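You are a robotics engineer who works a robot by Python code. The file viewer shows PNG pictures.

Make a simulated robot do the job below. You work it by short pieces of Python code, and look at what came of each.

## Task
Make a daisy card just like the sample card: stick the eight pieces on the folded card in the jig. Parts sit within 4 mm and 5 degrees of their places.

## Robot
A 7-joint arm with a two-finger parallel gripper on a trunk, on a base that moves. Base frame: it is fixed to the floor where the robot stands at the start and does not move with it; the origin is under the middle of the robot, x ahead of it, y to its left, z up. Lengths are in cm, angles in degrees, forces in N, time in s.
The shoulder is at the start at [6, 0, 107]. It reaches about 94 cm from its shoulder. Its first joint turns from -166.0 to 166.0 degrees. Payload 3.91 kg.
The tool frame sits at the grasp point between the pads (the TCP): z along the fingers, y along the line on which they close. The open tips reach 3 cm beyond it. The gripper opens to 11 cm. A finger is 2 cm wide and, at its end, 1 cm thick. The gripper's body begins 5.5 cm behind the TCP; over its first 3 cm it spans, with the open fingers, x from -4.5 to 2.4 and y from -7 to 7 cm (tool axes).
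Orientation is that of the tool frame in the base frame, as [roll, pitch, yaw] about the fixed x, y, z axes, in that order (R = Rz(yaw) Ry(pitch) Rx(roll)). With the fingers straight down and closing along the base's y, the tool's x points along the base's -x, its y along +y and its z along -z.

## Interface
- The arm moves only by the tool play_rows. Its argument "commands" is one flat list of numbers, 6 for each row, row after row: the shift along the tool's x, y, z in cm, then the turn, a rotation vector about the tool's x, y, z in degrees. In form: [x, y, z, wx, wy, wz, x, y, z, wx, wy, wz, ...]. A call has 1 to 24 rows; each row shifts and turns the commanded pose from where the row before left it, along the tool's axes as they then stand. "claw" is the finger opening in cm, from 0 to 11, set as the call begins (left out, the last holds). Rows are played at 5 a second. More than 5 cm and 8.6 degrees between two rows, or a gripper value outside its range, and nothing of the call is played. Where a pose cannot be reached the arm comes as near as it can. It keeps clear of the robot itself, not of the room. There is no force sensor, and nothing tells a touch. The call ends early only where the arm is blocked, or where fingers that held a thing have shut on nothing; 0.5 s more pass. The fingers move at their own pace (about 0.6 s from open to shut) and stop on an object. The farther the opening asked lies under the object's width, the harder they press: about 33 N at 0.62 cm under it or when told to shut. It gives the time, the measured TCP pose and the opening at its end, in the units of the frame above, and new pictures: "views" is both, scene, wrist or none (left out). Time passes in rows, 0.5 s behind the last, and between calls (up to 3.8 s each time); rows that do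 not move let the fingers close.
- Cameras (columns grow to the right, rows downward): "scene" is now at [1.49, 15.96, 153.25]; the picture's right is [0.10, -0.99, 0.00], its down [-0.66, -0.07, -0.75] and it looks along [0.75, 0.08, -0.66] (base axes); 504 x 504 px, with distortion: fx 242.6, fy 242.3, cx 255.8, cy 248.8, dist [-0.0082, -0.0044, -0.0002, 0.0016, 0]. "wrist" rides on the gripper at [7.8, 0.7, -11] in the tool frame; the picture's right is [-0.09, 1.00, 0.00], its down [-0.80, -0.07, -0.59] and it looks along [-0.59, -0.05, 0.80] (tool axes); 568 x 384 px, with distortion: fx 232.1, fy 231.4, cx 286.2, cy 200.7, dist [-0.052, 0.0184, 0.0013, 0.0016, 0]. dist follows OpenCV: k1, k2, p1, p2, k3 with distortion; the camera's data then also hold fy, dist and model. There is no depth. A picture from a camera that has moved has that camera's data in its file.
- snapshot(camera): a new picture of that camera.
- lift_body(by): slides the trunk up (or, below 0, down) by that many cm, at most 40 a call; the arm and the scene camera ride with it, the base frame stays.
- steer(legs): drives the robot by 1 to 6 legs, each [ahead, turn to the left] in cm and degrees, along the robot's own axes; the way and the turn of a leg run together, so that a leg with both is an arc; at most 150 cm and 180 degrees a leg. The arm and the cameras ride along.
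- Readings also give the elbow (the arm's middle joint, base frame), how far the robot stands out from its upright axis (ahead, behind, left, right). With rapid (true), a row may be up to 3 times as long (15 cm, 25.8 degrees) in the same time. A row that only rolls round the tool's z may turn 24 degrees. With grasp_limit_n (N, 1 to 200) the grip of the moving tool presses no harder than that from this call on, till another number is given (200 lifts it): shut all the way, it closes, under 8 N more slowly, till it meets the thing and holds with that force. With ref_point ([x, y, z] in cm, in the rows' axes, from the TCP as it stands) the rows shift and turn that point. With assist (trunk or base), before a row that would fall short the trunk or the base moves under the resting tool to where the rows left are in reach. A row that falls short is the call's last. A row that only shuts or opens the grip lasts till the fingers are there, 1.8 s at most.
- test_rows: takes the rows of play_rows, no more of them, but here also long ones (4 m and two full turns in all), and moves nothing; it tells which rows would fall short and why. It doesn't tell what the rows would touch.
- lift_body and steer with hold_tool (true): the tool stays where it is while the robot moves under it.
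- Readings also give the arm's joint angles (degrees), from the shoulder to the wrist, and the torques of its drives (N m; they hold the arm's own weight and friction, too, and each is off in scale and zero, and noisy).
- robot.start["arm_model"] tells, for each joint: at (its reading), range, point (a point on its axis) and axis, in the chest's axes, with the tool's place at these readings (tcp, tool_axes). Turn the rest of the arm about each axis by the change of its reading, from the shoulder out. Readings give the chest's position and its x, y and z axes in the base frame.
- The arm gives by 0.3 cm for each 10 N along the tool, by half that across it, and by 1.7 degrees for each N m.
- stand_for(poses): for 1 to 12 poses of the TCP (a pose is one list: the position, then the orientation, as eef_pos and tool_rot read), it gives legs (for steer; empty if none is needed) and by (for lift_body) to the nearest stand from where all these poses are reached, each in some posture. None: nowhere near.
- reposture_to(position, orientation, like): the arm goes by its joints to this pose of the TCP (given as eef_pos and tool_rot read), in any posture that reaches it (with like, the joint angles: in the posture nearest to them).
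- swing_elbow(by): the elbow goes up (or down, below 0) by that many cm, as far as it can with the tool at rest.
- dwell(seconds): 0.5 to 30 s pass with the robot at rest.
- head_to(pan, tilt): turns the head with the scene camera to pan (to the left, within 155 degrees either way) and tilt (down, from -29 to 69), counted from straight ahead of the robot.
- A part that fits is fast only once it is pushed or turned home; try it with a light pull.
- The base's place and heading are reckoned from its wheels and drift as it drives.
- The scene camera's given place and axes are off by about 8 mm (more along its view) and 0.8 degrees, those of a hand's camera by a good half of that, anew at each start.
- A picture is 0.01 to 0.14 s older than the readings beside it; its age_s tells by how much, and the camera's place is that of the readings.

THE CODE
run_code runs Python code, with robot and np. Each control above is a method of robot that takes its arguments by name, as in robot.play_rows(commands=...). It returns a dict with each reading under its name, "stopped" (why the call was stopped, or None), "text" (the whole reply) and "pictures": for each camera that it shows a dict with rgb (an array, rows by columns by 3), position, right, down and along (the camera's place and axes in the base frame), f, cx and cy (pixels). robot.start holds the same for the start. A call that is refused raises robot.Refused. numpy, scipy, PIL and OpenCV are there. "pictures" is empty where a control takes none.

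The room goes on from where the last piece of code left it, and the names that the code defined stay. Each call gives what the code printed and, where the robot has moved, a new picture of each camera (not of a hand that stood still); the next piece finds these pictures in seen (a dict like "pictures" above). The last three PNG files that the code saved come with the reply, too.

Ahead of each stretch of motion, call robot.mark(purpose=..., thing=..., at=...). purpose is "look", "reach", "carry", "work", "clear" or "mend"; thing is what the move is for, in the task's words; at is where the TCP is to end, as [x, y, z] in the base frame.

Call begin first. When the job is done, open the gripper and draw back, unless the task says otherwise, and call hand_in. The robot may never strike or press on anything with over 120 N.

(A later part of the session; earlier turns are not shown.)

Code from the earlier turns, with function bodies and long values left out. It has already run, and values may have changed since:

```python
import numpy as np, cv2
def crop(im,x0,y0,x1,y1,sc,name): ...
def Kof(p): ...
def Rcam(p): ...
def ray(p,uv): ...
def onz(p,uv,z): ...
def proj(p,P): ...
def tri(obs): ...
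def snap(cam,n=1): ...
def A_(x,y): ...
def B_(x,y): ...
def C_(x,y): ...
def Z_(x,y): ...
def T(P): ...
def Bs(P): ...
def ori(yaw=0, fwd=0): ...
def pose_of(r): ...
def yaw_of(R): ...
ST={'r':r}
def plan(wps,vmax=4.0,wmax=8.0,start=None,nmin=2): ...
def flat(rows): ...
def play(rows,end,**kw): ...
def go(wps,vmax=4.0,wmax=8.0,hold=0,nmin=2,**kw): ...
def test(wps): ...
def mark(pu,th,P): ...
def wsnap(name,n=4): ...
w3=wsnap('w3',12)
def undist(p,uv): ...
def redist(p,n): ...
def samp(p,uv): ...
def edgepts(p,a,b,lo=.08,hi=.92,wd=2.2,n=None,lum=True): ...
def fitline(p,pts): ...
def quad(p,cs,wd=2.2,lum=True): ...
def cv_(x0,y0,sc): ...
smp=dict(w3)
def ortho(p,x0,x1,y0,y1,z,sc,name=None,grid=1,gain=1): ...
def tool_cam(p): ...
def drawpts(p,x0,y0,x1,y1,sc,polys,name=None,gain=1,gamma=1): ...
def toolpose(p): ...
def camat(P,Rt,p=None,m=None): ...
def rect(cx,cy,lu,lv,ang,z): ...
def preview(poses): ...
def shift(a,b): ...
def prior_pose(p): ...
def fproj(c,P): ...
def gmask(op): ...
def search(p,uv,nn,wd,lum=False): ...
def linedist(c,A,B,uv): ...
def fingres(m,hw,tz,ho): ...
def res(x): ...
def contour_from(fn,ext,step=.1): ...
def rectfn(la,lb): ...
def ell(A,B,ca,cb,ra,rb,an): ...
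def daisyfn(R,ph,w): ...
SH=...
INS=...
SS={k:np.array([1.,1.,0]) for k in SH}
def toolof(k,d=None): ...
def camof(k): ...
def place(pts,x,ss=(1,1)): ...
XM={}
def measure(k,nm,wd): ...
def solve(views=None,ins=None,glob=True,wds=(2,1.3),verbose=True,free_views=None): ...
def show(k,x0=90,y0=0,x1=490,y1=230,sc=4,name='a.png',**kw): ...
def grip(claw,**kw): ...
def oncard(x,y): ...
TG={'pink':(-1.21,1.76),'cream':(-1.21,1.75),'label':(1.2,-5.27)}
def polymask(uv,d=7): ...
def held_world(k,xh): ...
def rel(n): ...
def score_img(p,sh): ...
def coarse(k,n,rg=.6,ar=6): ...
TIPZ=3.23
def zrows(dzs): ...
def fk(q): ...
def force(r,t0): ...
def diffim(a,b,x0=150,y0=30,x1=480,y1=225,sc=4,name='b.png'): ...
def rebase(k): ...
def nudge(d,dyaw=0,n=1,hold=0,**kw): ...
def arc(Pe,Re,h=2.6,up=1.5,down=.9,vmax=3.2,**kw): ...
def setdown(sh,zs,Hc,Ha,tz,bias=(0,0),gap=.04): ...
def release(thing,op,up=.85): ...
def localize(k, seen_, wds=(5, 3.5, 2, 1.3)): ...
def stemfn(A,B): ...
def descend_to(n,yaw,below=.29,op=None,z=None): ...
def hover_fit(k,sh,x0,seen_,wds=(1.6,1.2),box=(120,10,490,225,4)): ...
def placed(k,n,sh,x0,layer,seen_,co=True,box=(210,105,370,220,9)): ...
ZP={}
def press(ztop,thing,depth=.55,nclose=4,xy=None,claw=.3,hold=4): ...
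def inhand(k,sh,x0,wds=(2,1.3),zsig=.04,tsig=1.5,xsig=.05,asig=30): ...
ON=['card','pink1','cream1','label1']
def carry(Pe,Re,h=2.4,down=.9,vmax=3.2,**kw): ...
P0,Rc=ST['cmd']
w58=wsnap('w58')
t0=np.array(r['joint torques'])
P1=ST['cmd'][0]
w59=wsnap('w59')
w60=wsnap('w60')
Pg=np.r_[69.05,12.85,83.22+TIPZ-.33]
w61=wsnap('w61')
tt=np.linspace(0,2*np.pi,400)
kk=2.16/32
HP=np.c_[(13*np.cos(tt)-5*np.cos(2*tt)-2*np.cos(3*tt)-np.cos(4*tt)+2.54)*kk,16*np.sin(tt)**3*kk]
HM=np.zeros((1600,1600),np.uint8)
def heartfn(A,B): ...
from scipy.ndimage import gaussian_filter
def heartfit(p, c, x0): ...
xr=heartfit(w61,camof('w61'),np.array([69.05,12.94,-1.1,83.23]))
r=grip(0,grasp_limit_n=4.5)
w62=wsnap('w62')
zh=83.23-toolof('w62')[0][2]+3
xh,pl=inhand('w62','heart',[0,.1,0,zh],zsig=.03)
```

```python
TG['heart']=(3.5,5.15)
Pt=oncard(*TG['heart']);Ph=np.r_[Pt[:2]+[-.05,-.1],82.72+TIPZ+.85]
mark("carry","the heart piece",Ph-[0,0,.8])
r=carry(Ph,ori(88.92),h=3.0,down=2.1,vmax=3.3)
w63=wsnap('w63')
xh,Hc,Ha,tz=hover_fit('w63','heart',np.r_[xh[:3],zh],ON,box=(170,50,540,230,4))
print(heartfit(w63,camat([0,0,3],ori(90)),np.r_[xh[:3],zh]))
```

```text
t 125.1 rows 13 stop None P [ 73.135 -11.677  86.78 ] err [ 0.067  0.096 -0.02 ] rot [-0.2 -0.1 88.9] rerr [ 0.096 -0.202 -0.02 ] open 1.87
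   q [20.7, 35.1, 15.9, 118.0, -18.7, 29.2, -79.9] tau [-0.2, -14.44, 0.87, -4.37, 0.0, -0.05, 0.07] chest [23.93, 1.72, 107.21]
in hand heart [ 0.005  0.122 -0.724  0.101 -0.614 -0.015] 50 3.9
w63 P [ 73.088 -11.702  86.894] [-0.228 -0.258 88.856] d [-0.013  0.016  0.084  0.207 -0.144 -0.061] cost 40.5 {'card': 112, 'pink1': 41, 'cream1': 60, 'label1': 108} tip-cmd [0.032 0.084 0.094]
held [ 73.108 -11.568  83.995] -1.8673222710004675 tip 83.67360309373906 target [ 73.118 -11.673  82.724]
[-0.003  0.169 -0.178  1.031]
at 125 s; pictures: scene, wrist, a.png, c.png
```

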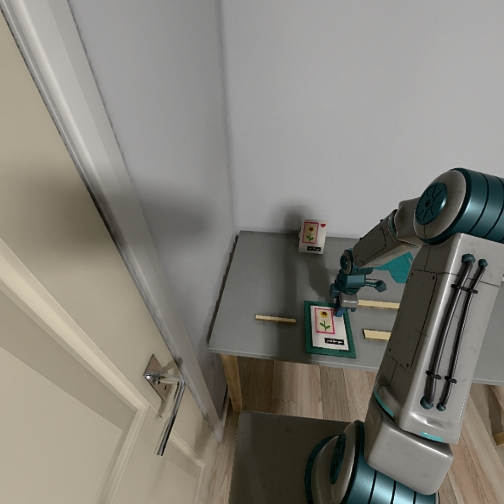

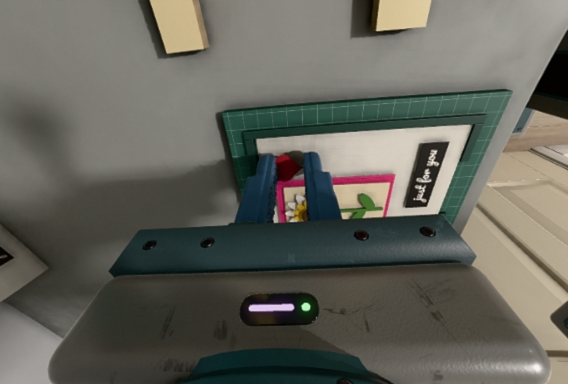

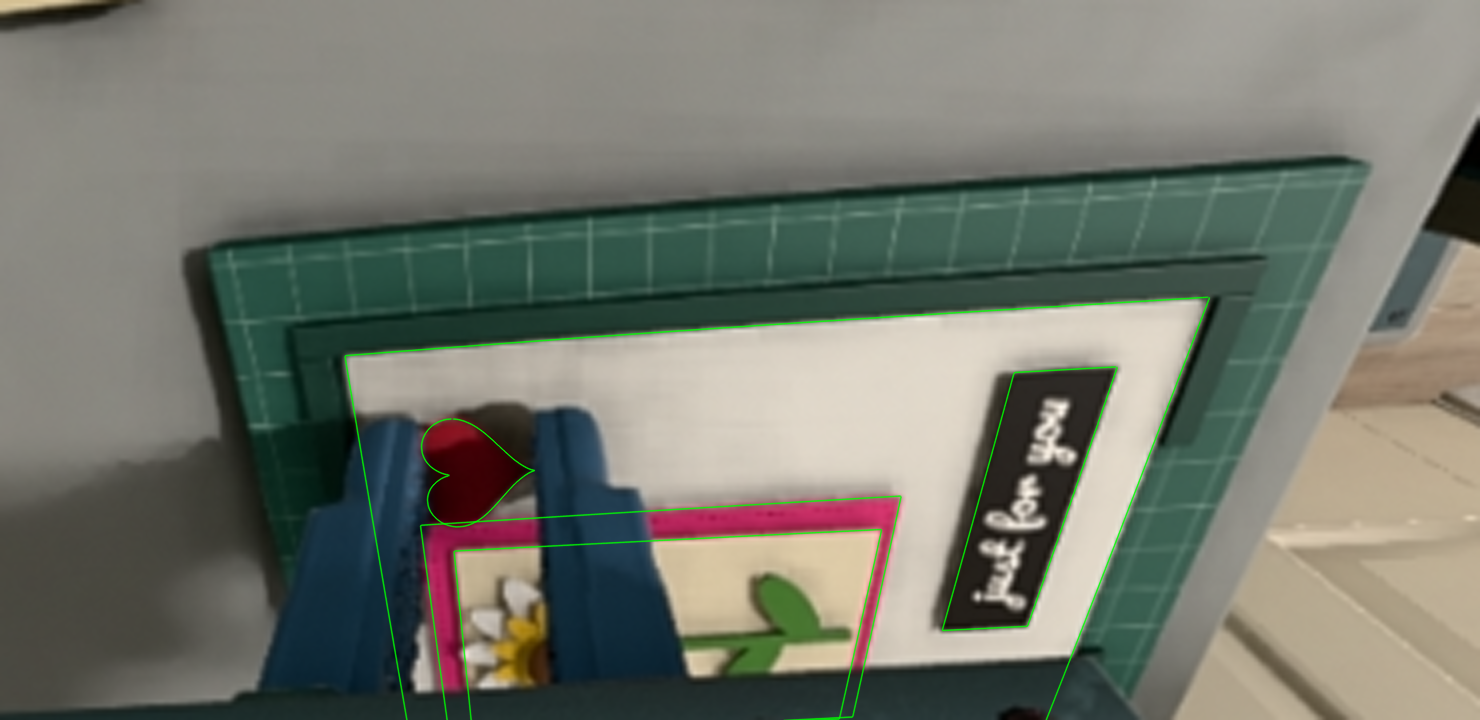

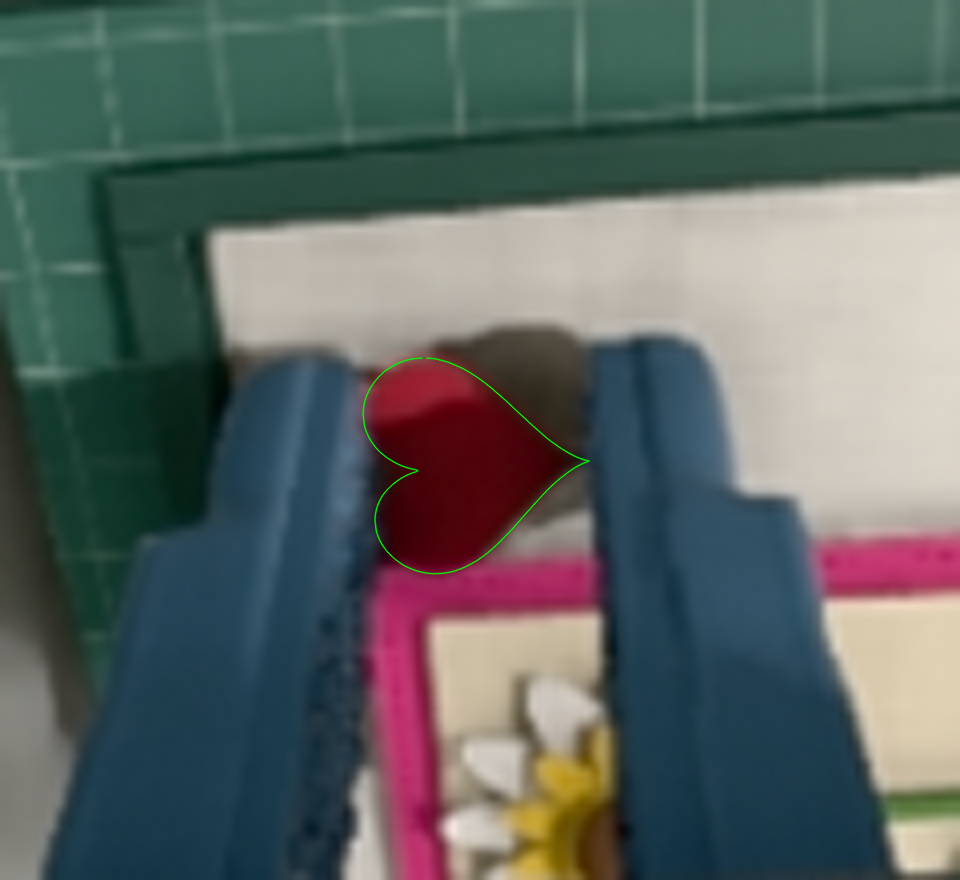

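```python
r=setdown('heart',82.72,Hc,-1.25,tz-.04,bias=(-.04,0.02),gap=.06)
w64=wsnap('w64');xh,Hc,Ha,tz=hover_fit('w64','heart',np.r_[xh[:2],0,zh],ON,box=(170,50,540,230,3));F=force(r,w63['r']['joint torques']);print(F)
assert np.linalg.norm((Hc-oncard(*TG['heart']))[:2])<.16 and tz<82.92 and F[2]<4
r=release("the heart piece",2.25,up=.85)
w65=wsnap('w65');placed('w65','heart1','heart',[Hc[0],Hc[1],-1.1,82.96],1,ON,co=False)
print(heartfit(w65,camof('w65'),INS['heart1']['x']))
```

```text
move [-0.03  -0.085 -0.854] 0.16597857403487715
t 125.9 rows 3 stop None P [ 73.157 -11.927  85.92 ] err [ 0.098 -0.139 -0.12 ] rot [-0.2 -0.1 88.9] rerr [-0.158  0.03  -0.122] open 1.87
   q [20.4, 36.2, 15.4, 117.9, -19.2, 28.2, -79.6] tau [0.24, -14.4, 0.84, -3.84, -0.01, -0.05, 0.03] chest [23.95, 1.73, 107.2]
in hand heart [ 0.008  0.102  1.765  0.102 -0.943 -0.681] 47 5.1
w64 P [ 73.129 -11.834  86.048] [-0.348 -0.383 88.785] d [ 0.022 -0.007  0.049  0.191 -0.152 -0.16 ] cost 46.7 {'card': 105, 'pink1': 43, 'cream1': 51, 'label1': 93} tip-cmd [ 0.077 -0.04   0.009]
held [ 73.157 -11.714  83.152] 0.5496703563759069 tip 82.82859872253462 target [ 73.118 -11.673  82.724]
[0.3 0.1 0.5]
t 127.3 rows 5 stop None P [ 72.955 -11.775  87.01 ] err [-0.174  0.059  0.112] rot [-0.2 -0.1 88.9] rerr [-0.28   0.153  0.115] open 2.27
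   q [20.9, 35.0, 16.0, 117.9, -18.7, 29.3, -80.0] tau [0.45, -14.56, 1.3, -4.52, 0.11, 0.15, 0.02] chest [23.95, 1.73, 107.2]
w65 P [ 73.089 -11.799  86.957] [-0.374 -0.374 88.776] d [ 0.038 -0.005 -0.01   0.139 -0.127 -0.062] cost 36.3 {'card': 112, 'pink1': 47, 'cream1': 59, 'label1': 108} tip-cmd [-0.038  0.035  0.059]
heart1 [ 73.147 -11.695  -0.874  82.959] +- [0.009 0.013 0.844 0.02 ]
{('w65', 'card'): (112, 0.17), ('w65', 'pink1'): (47, 0.25), ('w65', 'cream1'): (59, 0.14), ('w65', 'label1'): (107, 0.2), ('w65', 'heart1'): (78, 0.09)}
heart1 err mm: right 0.2 up 0.3  turn 0.2  height 2.4
[ 73.181 -11.687  -0.534   0.999]
at 127 s; pictures: scene, wrist, c.png, a.png, b.png
```

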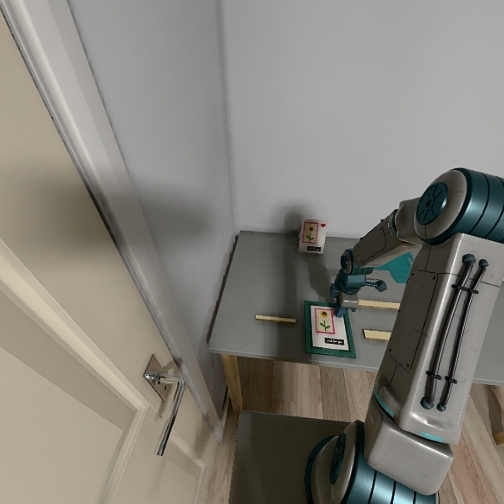

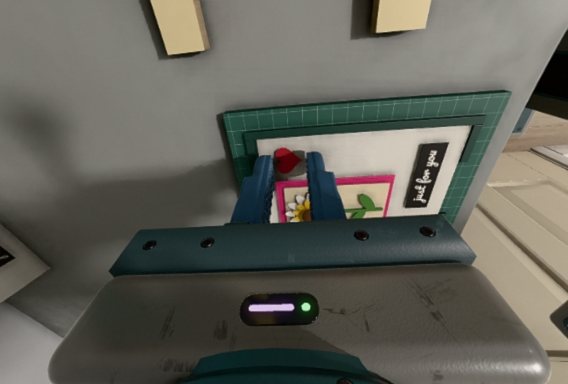

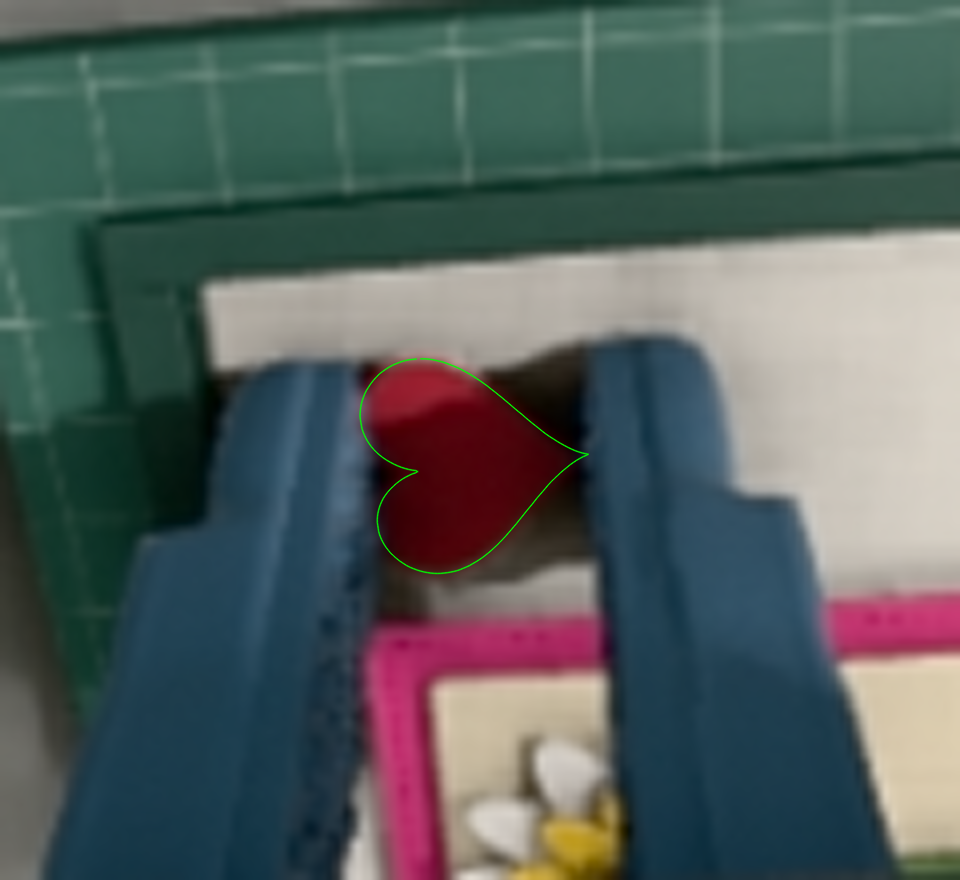

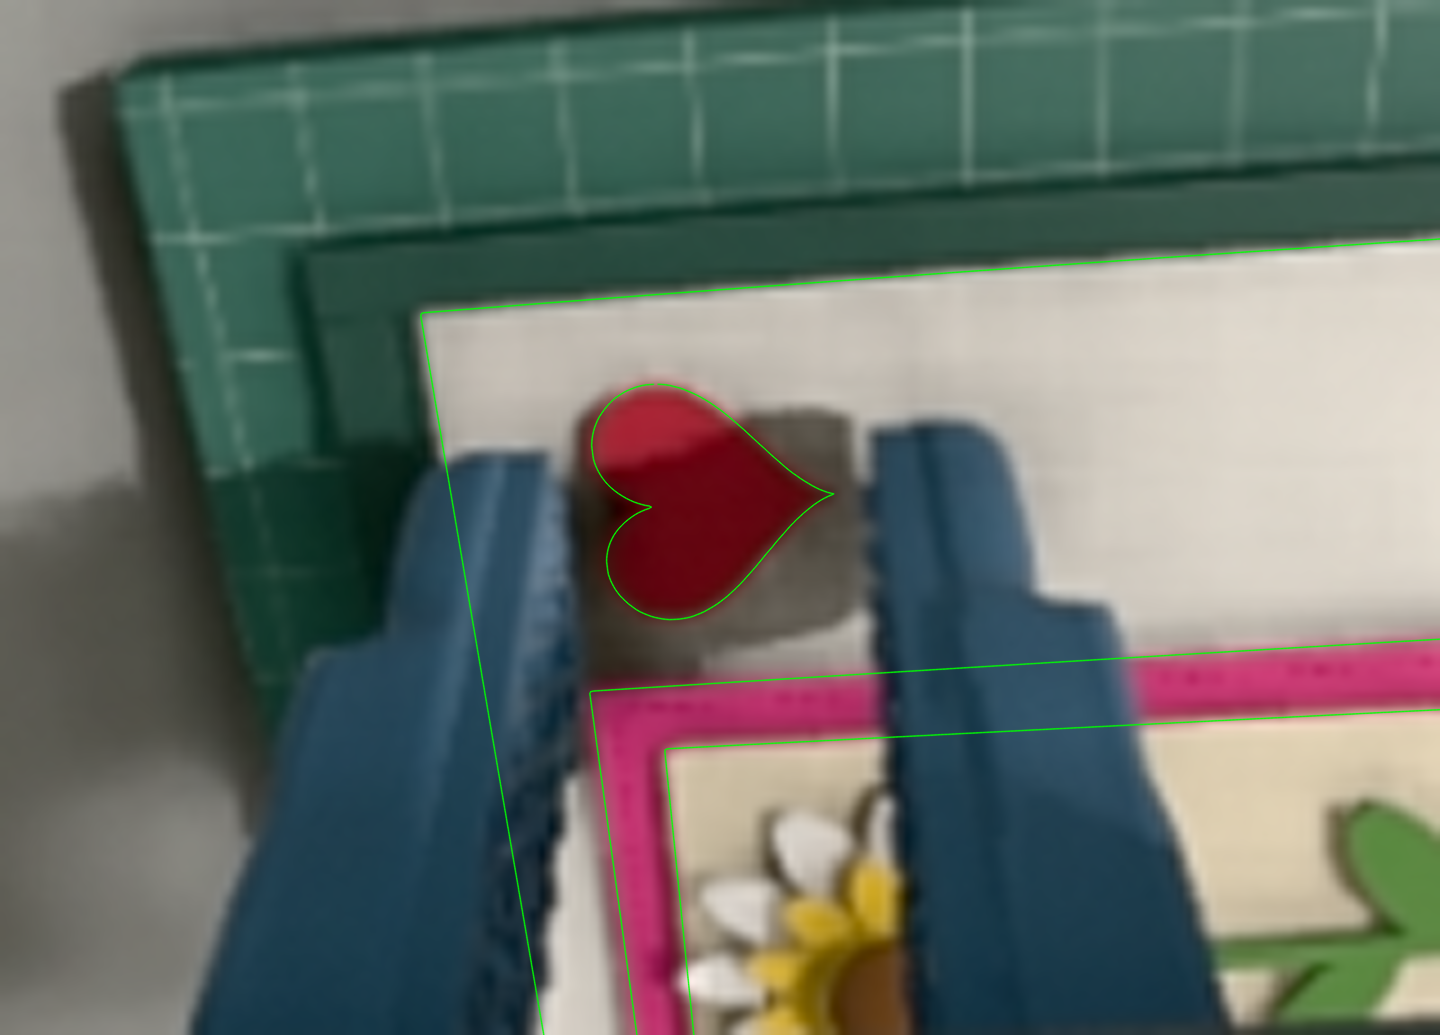

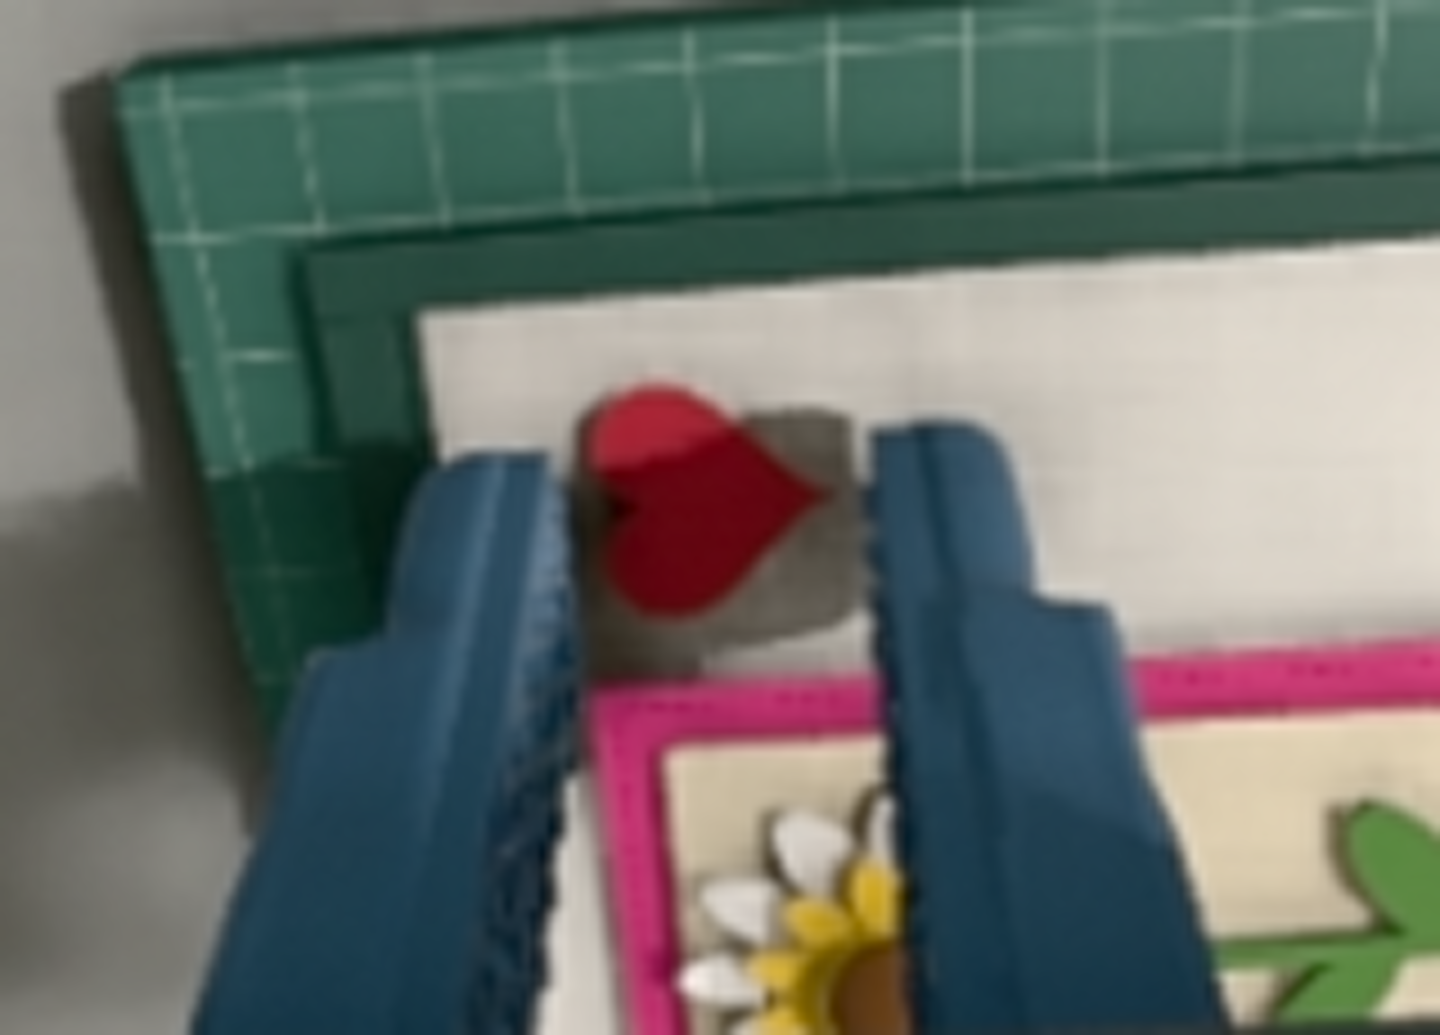

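```python
r=press(82.96,"the heart piece",xy=INS['heart1']['x'][:2]+[.08,0],depth=.62,nclose=3,hold=4,claw=0.1)
Fz=force(r,w65['r']['joint torques'])[2];assert Fz>10.5
P0,Rc=ST['cmd'];xy=P0[:2]-[.1,0]
mark("work","the heart piece",np.r_[xy,85.97])
r=go([(np.r_[xy,86.45],Rc)],vmax=1.5)
r=play(np.r_[np.zeros((2,6)),zrows([.18,.2,.1])],(np.r_[xy,85.97],Rc),claw=2.4)
w66=wsnap('w66');localize('w66',ON+['heart1']);print(force(r,w65['r']['joint torques']));show('w66',210,105,370,220,8,gamma=.8);
```

```text
t 129.4 rows 10 stop None P [ 73.145 -11.807  86.16 ] err [-0.08  -0.012  0.62 ] rot [-0.3 -0.1 88.9] rerr [-0.273  0.08   0.124] open 0.01
   q [20.5, 36.3, 15.5, 117.5, -19.2, 28.4, -79.7] tau [0.09, -8.67, 0.29, -2.1, 0.03, -0.48, 0.03] chest [23.65, 1.66, 107.06]
force est [-2.2  0.2 16. ]
t 130.2 rows 2 stop None P [ 72.999 -11.832  86.24 ] err [-0.126 -0.037 -0.21 ] rot [-0.1 -0.1 88.9] rerr [-0.269  0.28   0.125] open 0.01
   q [20.5, 35.8, 15.6, 118.0, -19.1, 28.5, -79.6] tau [-0.16, -15.05, 1.23, -3.85, 0.07, -0.06, 0.06] chest [23.94, 1.7, 107.13]
t 131.6 rows 5 stop None P [ 73.012 -11.794  85.85 ] err [-0.113  0.001 -0.12 ] rot [-0.1 -0.1 88.9] rerr [-0.269  0.28   0.125] open 2.4
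   q [20.3, 36.3, 15.4, 117.9, -19.3, 28.1, -79.4] tau [-0.23, -12.67, 0.57, -3.63, -0.04, -0.15, 0.06] chest [23.91, 1.7, 107.16]
w66 P [ 73.085 -11.793  85.97 ] [-0.267 -0.301 88.727] d [ 0.008 -0.006  0.045  0.077 -0.056 -0.107] cost 40.5 {'card': 105, 'pink1': 43, 'cream1': 50, 'label1': 90, 'heart1': 56} tip-cmd [-0.046 -0.002 -0.   ]
[-1.   0.5  6. ]
at 132 s; pictures: scene, wrist, a.png
```

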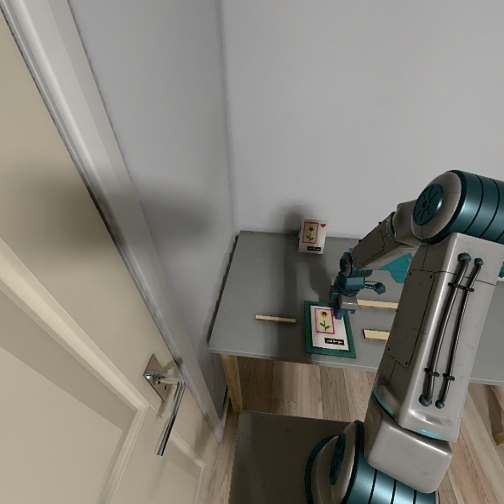

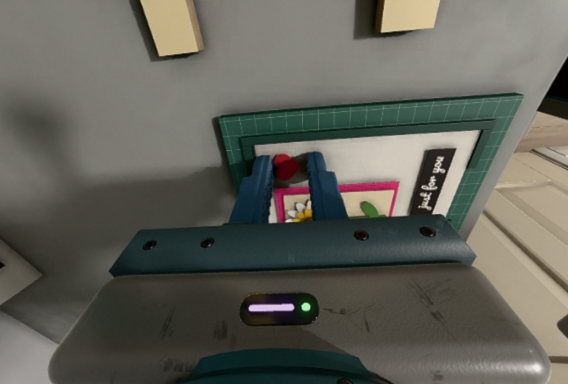

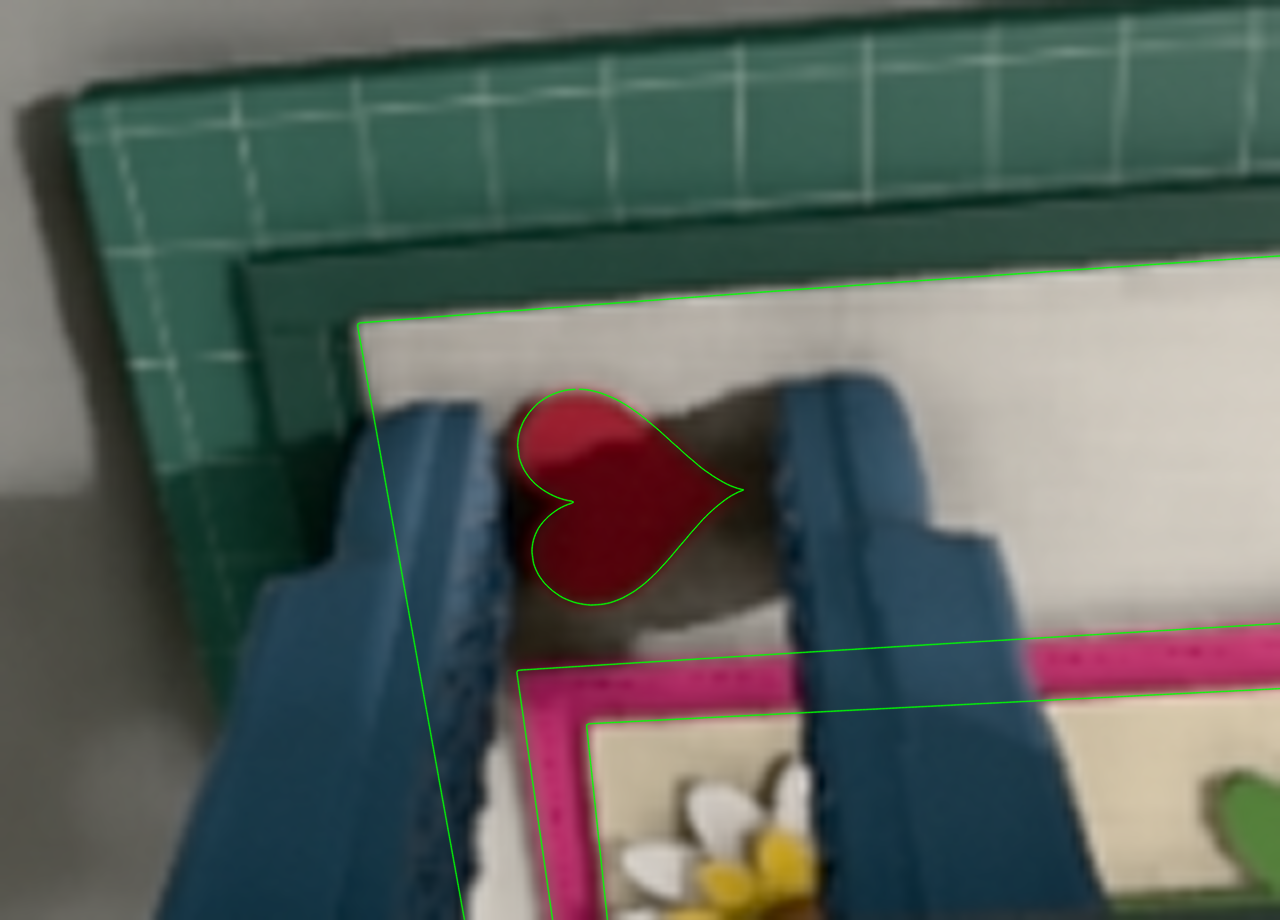

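```python
r=nudge([.03,0,.13],hold=1,claw=0,grasp_limit_n=3)
w67=wsnap('w67');print(force(r,w65['r']['joint torques']));P1=ST['cmd'][0]
assert 1.75<r['opening']<2.0
r=play(-zrows([.07,.07,.08]),(P1+[0,0,.22],Rc))
w68=wsnap('w68');diffim(w67,w68,200,80,540,225);drawpts(w68,200,80,540,225,4,[],'a.png');
```

```text
t 132.2 rows 2 stop None P [ 73.018 -11.806  85.86 ] err [-0.137 -0.012 -0.24 ] rot [-0.1  0.  88.8] rerr [-0.368  0.282  0.025] open 1.86
   q [20.3, 36.3, 15.4, 117.9, -19.3, 28.2, -79.4] tau [-0.32, -14.4, 0.84, -4.26, 0.04, 0.14, 0.08] chest [23.93, 1.7, 107.15]
[0.  0.3 0.9]
t 133.3 rows 3 stop None P [ 73.043 -11.857  86.19 ] err [-0.112 -0.063 -0.13 ] rot [-0.1  0.  88.8] rerr [-0.368  0.282  0.025] open 1.85
   q [20.5, 35.9, 15.6, 117.9, -19.2, 28.5, -79.5] tau [0.0, -15.0, 1.33, -3.9, 0.12, 0.12, 0.07] chest [23.94, 1.71, 107.15]
at 133 s; pictures: scene, wrist, b.png, a.png
```

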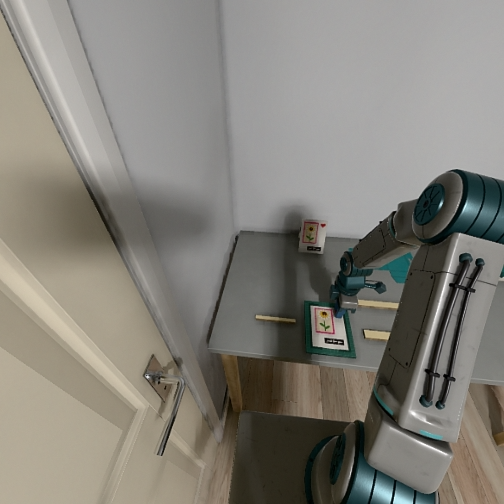

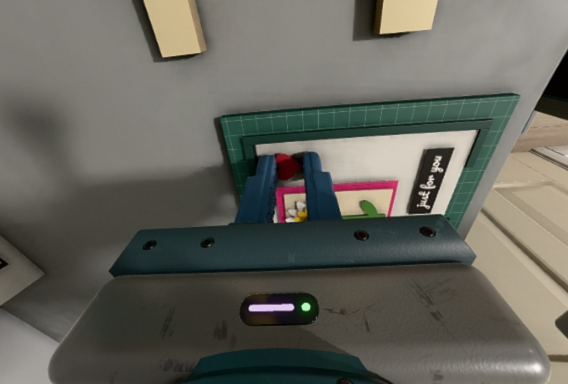

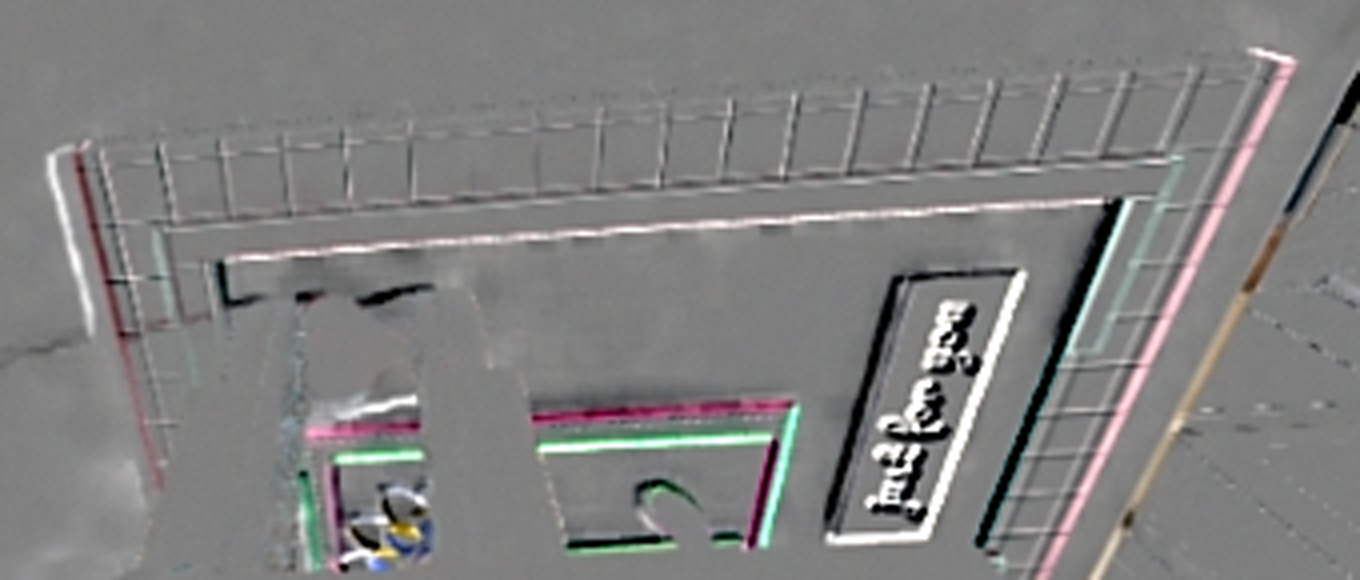

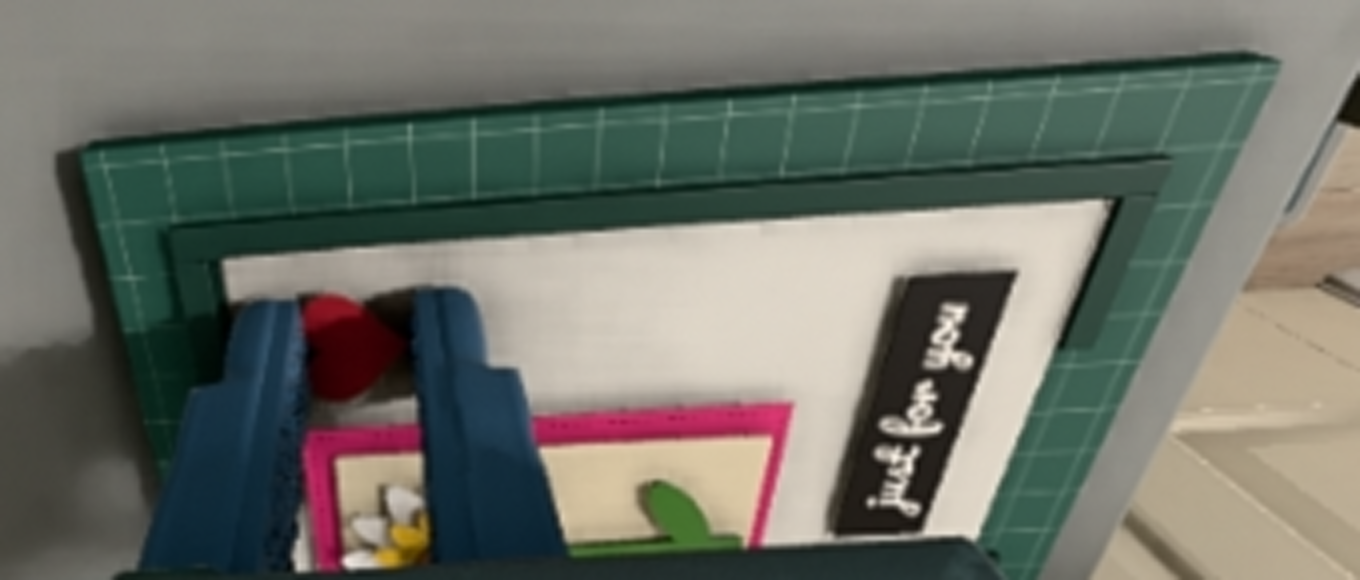

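```python
XM['w68']=polymask(inhand('w68','heart',[0,.1,0,.02])[1],5);localize('w68',ON);rebase('w68')
P0,Rc=ST['cmd'];mark("mend","the heart piece",np.r_[P0[:2],86.0])
r=play(-zrows([.15,.5,.8,.55]),(P0+[0,0,2.0],Rc))
assert not r['stopped']
w69=wsnap('w69');zh=.02
xh,Hc,Ha,tz=hover_fit('w69','heart',np.r_[0,.1,0,zh],ON,box=(170,50,540,230,4))
print(heartfit(w69,camat([0,0,3],ori(90)),np.r_[xh[:3],zh]))
```

```text
in hand heart [ 0.016  0.04   2.387  0.026  0.271 -0.388] 46 4.6
w68 P [ 73.102 -11.86   86.223] [-0.268 -0.254 88.781] d [ 0.012 -0.055 -0.045  0.061 -0.057 -0.002] cost 39.1 {'card': 107, 'pink1': 44, 'cream1': 51, 'label1': 96} tip-cmd [-0.058 -0.071 -0.097]
t 134.3 rows 4 stop None P [ 73.091 -11.841  88.24 ] err [-0.012  0.018  0.017] rot [-0.1  0.  88.8] rerr [-0.251  0.174  0.019] open 1.85
   q [21.5, 33.6, 16.9, 117.7, -18.1, 31.2, -80.4] tau [0.34, -13.82, 1.35, -4.53, 0.12, 0.12, 0.01] chest [23.92, 1.7, 107.15]
in hand heart [ 0.021  0.067  0.887  0.019 -0.049  0.506] 57 2.1
w69 P [ 73.192 -11.809  88.242] [-0.214 -0.117 88.808] d [ 0.079  0.035  0.003 -0.003 -0.038  0.014] cost 26.9 {'card': 120, 'pink1': 40, 'cream1': 68, 'label1': 118} tip-cmd [0.087 0.044 0.018]
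held [ 73.225 -11.736  85.261] -0.30518429102681877 tip 85.02193347213462 target [ 73.118 -11.673  82.724]
[ 0.021  0.16  -1.663  1.004]
at 134 s; pictures: scene, wrist, a.png, c.png
```

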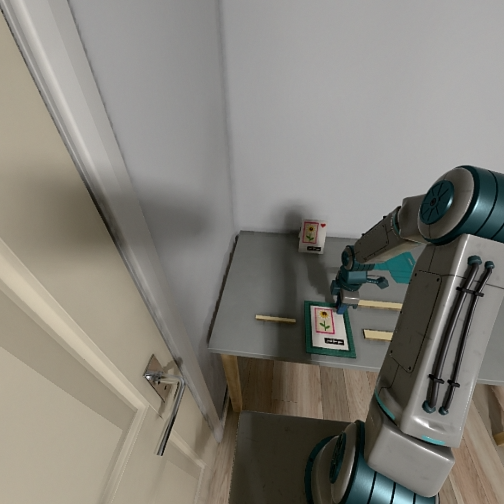

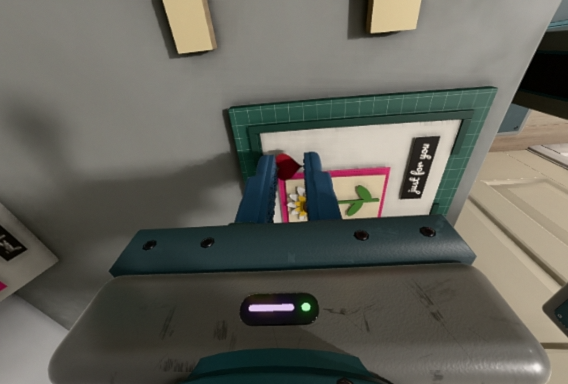

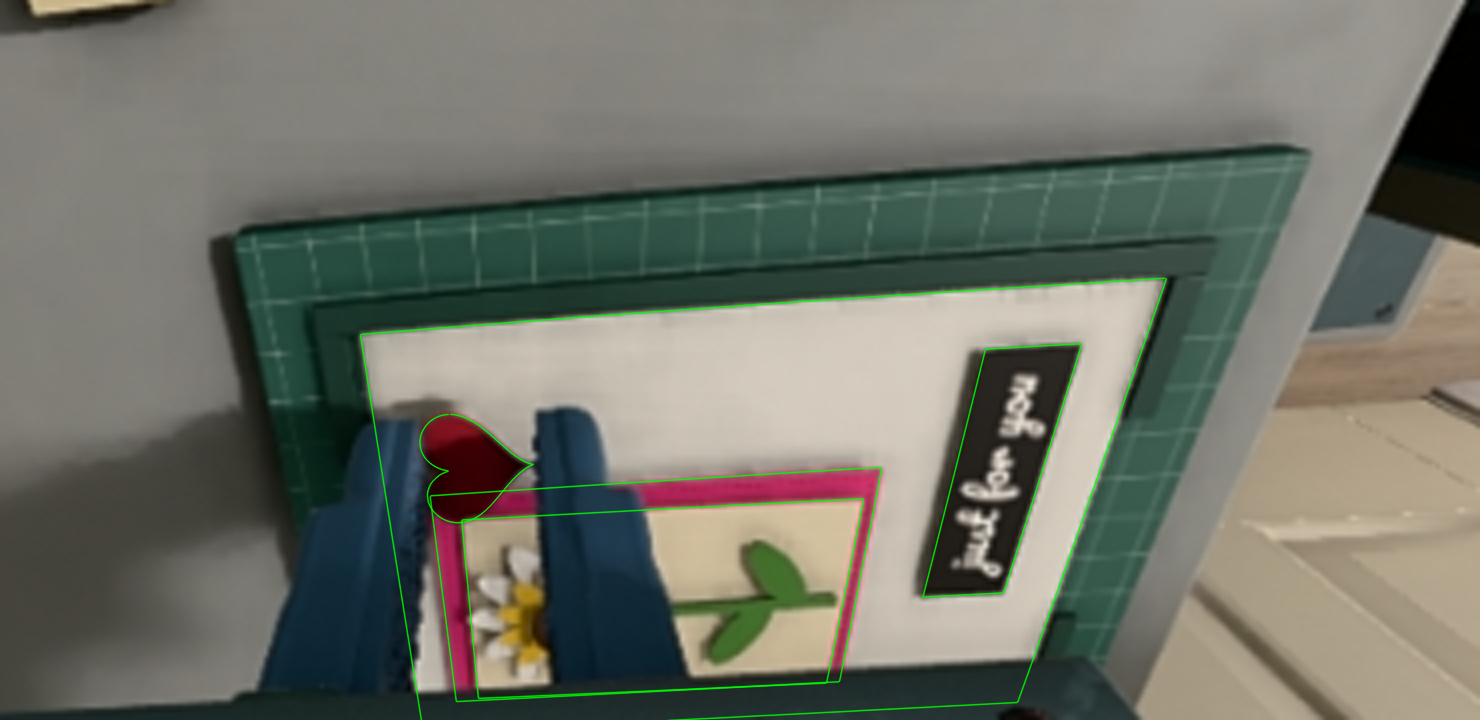

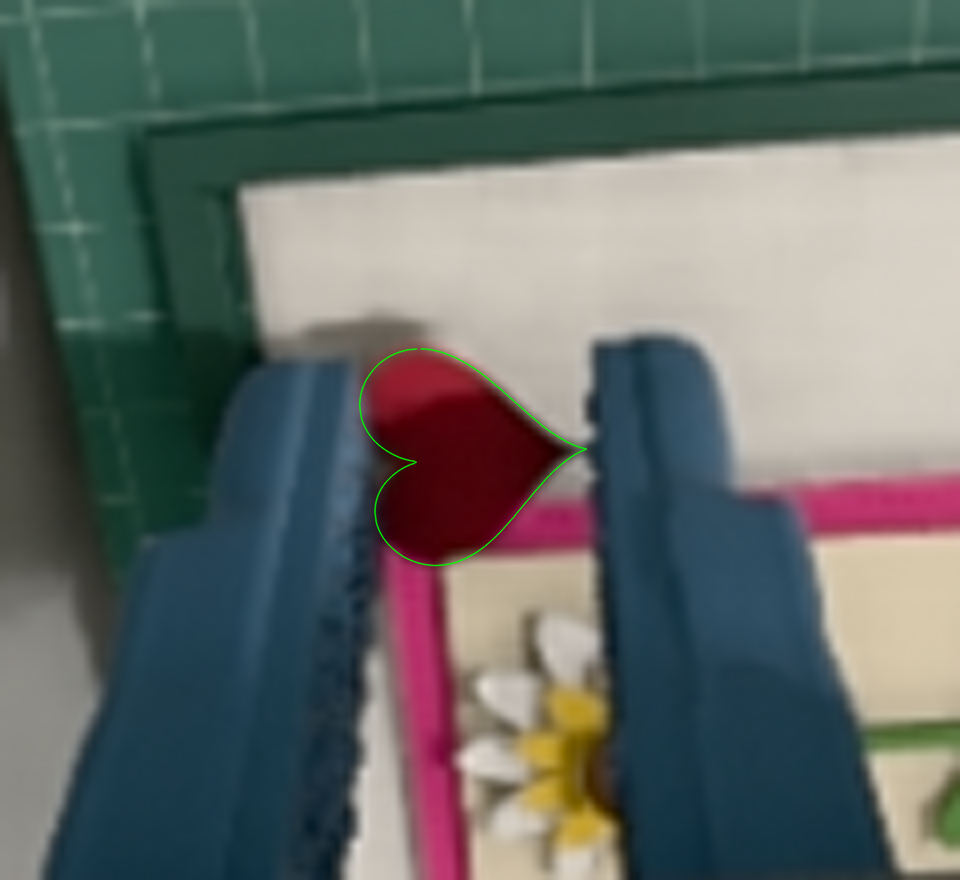

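```python
Pt=oncard(*TG['heart']);d=np.r_[(Pt-Hc)[:2]+[0,-.02],82.72+.06-tz];print(d)
P0,Rc=ST['cmd'];r=go([(P0+d,Rc)],vmax=.9,nmin=4)
w70=wsnap('w70');xh,Hc,Ha,tz=hover_fit('w70','heart',np.r_[xh[:2],0,zh],ON,box=(170,50,540,230,3));F=force(r,w69['r']['joint torques']);print(F)
assert np.linalg.norm((Hc-oncard(*TG['heart']))[:2])<.18 and tz<82.92
P0,Rc=ST['cmd'];rows,end=plan([(P0+[0,0,.8],Rc)],vmax=1,nmin=3)
r=play(np.r_[np.zeros((2,6)),rows],end,claw=2.25)
w71=wsnap('w71');placed('w71','heart1','heart',[Hc[0],Hc[1],-1.1,82.96],1,ON,co=False)
print(heartfit(w71,camof('w71'),INS['heart1']['x']))
```

```text
[-0.107  0.043 -2.242]
t 135.7 rows 5 stop None P [ 72.983 -11.847  85.9  ] err [-0.102 -0.082 -0.1  ] rot [-0.1  0.  88.8] rerr [-0.115  0.116 -0.008] open 1.85
   q [20.4, 36.2, 15.4, 118.0, -19.5, 28.1, -79.2] tau [-0.29, -13.2, 0.89, -3.45, 0.04, -0.17, 0.07] chest [23.92, 1.7, 107.16]
in hand heart [ 0.018  0.05   2.259  0.019 -0.19  -0.091] 42 0.9
w70 P [ 73.009 -11.806  86.   ] [-0.323 -0.292 88.738] d [-0.032 -0.02   0.054  0.203 -0.203 -0.068] cost 50.4 {'card': 106, 'pink1': 42, 'cream1': 50, 'label1': 94} tip-cmd [-0.07  -0.032  0.001]
held [ 73.045 -11.742  83.02 ] 0.9973180958598666 tip 82.78050390064674 target [ 73.118 -11.673  82.724]
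[-0.5  0.1  3.4]
t 137.1 rows 5 stop None P [ 72.973 -11.939  86.63 ] err [-0.036 -0.133 -0.17 ] rot [-0.1  0.  88.9] rerr [-0.287  0.229  0.163] open 2.26
   q [20.9, 35.3, 16.0, 118.0, -19.1, 29.1, -79.7] tau [0.35, -14.85, 1.4, -4.44, 0.1, 0.13, 0.01] chest [23.93, 1.7, 107.15]
w71 P [ 73.048 -11.875  86.709] [-0.32  -0.268 88.773] d [ 0.039 -0.016 -0.015  0.122 -0.143 -0.029] cost 35.6 {'card': 110, 'pink1': 43, 'cream1': 55, 'label1': 103} tip-cmd [ 0.038 -0.07  -0.091]
heart1 [ 73.037 -11.683  -0.925  82.96 ] +- [0.009 0.015 1.052 0.02 ]
{('w71', 'card'): (110, 0.15), ('w71', 'pink1'): (42, 0.2), ('w71', 'cream1'): (55, 0.14), ('w71', 'label1'): (103, 0.2), ('w71', 'heart1'): (70, 0.1)}
heart1 err mm: right 0.1 up -0.8  turn 0.2  height 2.4
[ 73.059 -11.681  -0.109   1.004]
at 137 s; pictures: scene, wrist, c.png, a.png, b.png
```

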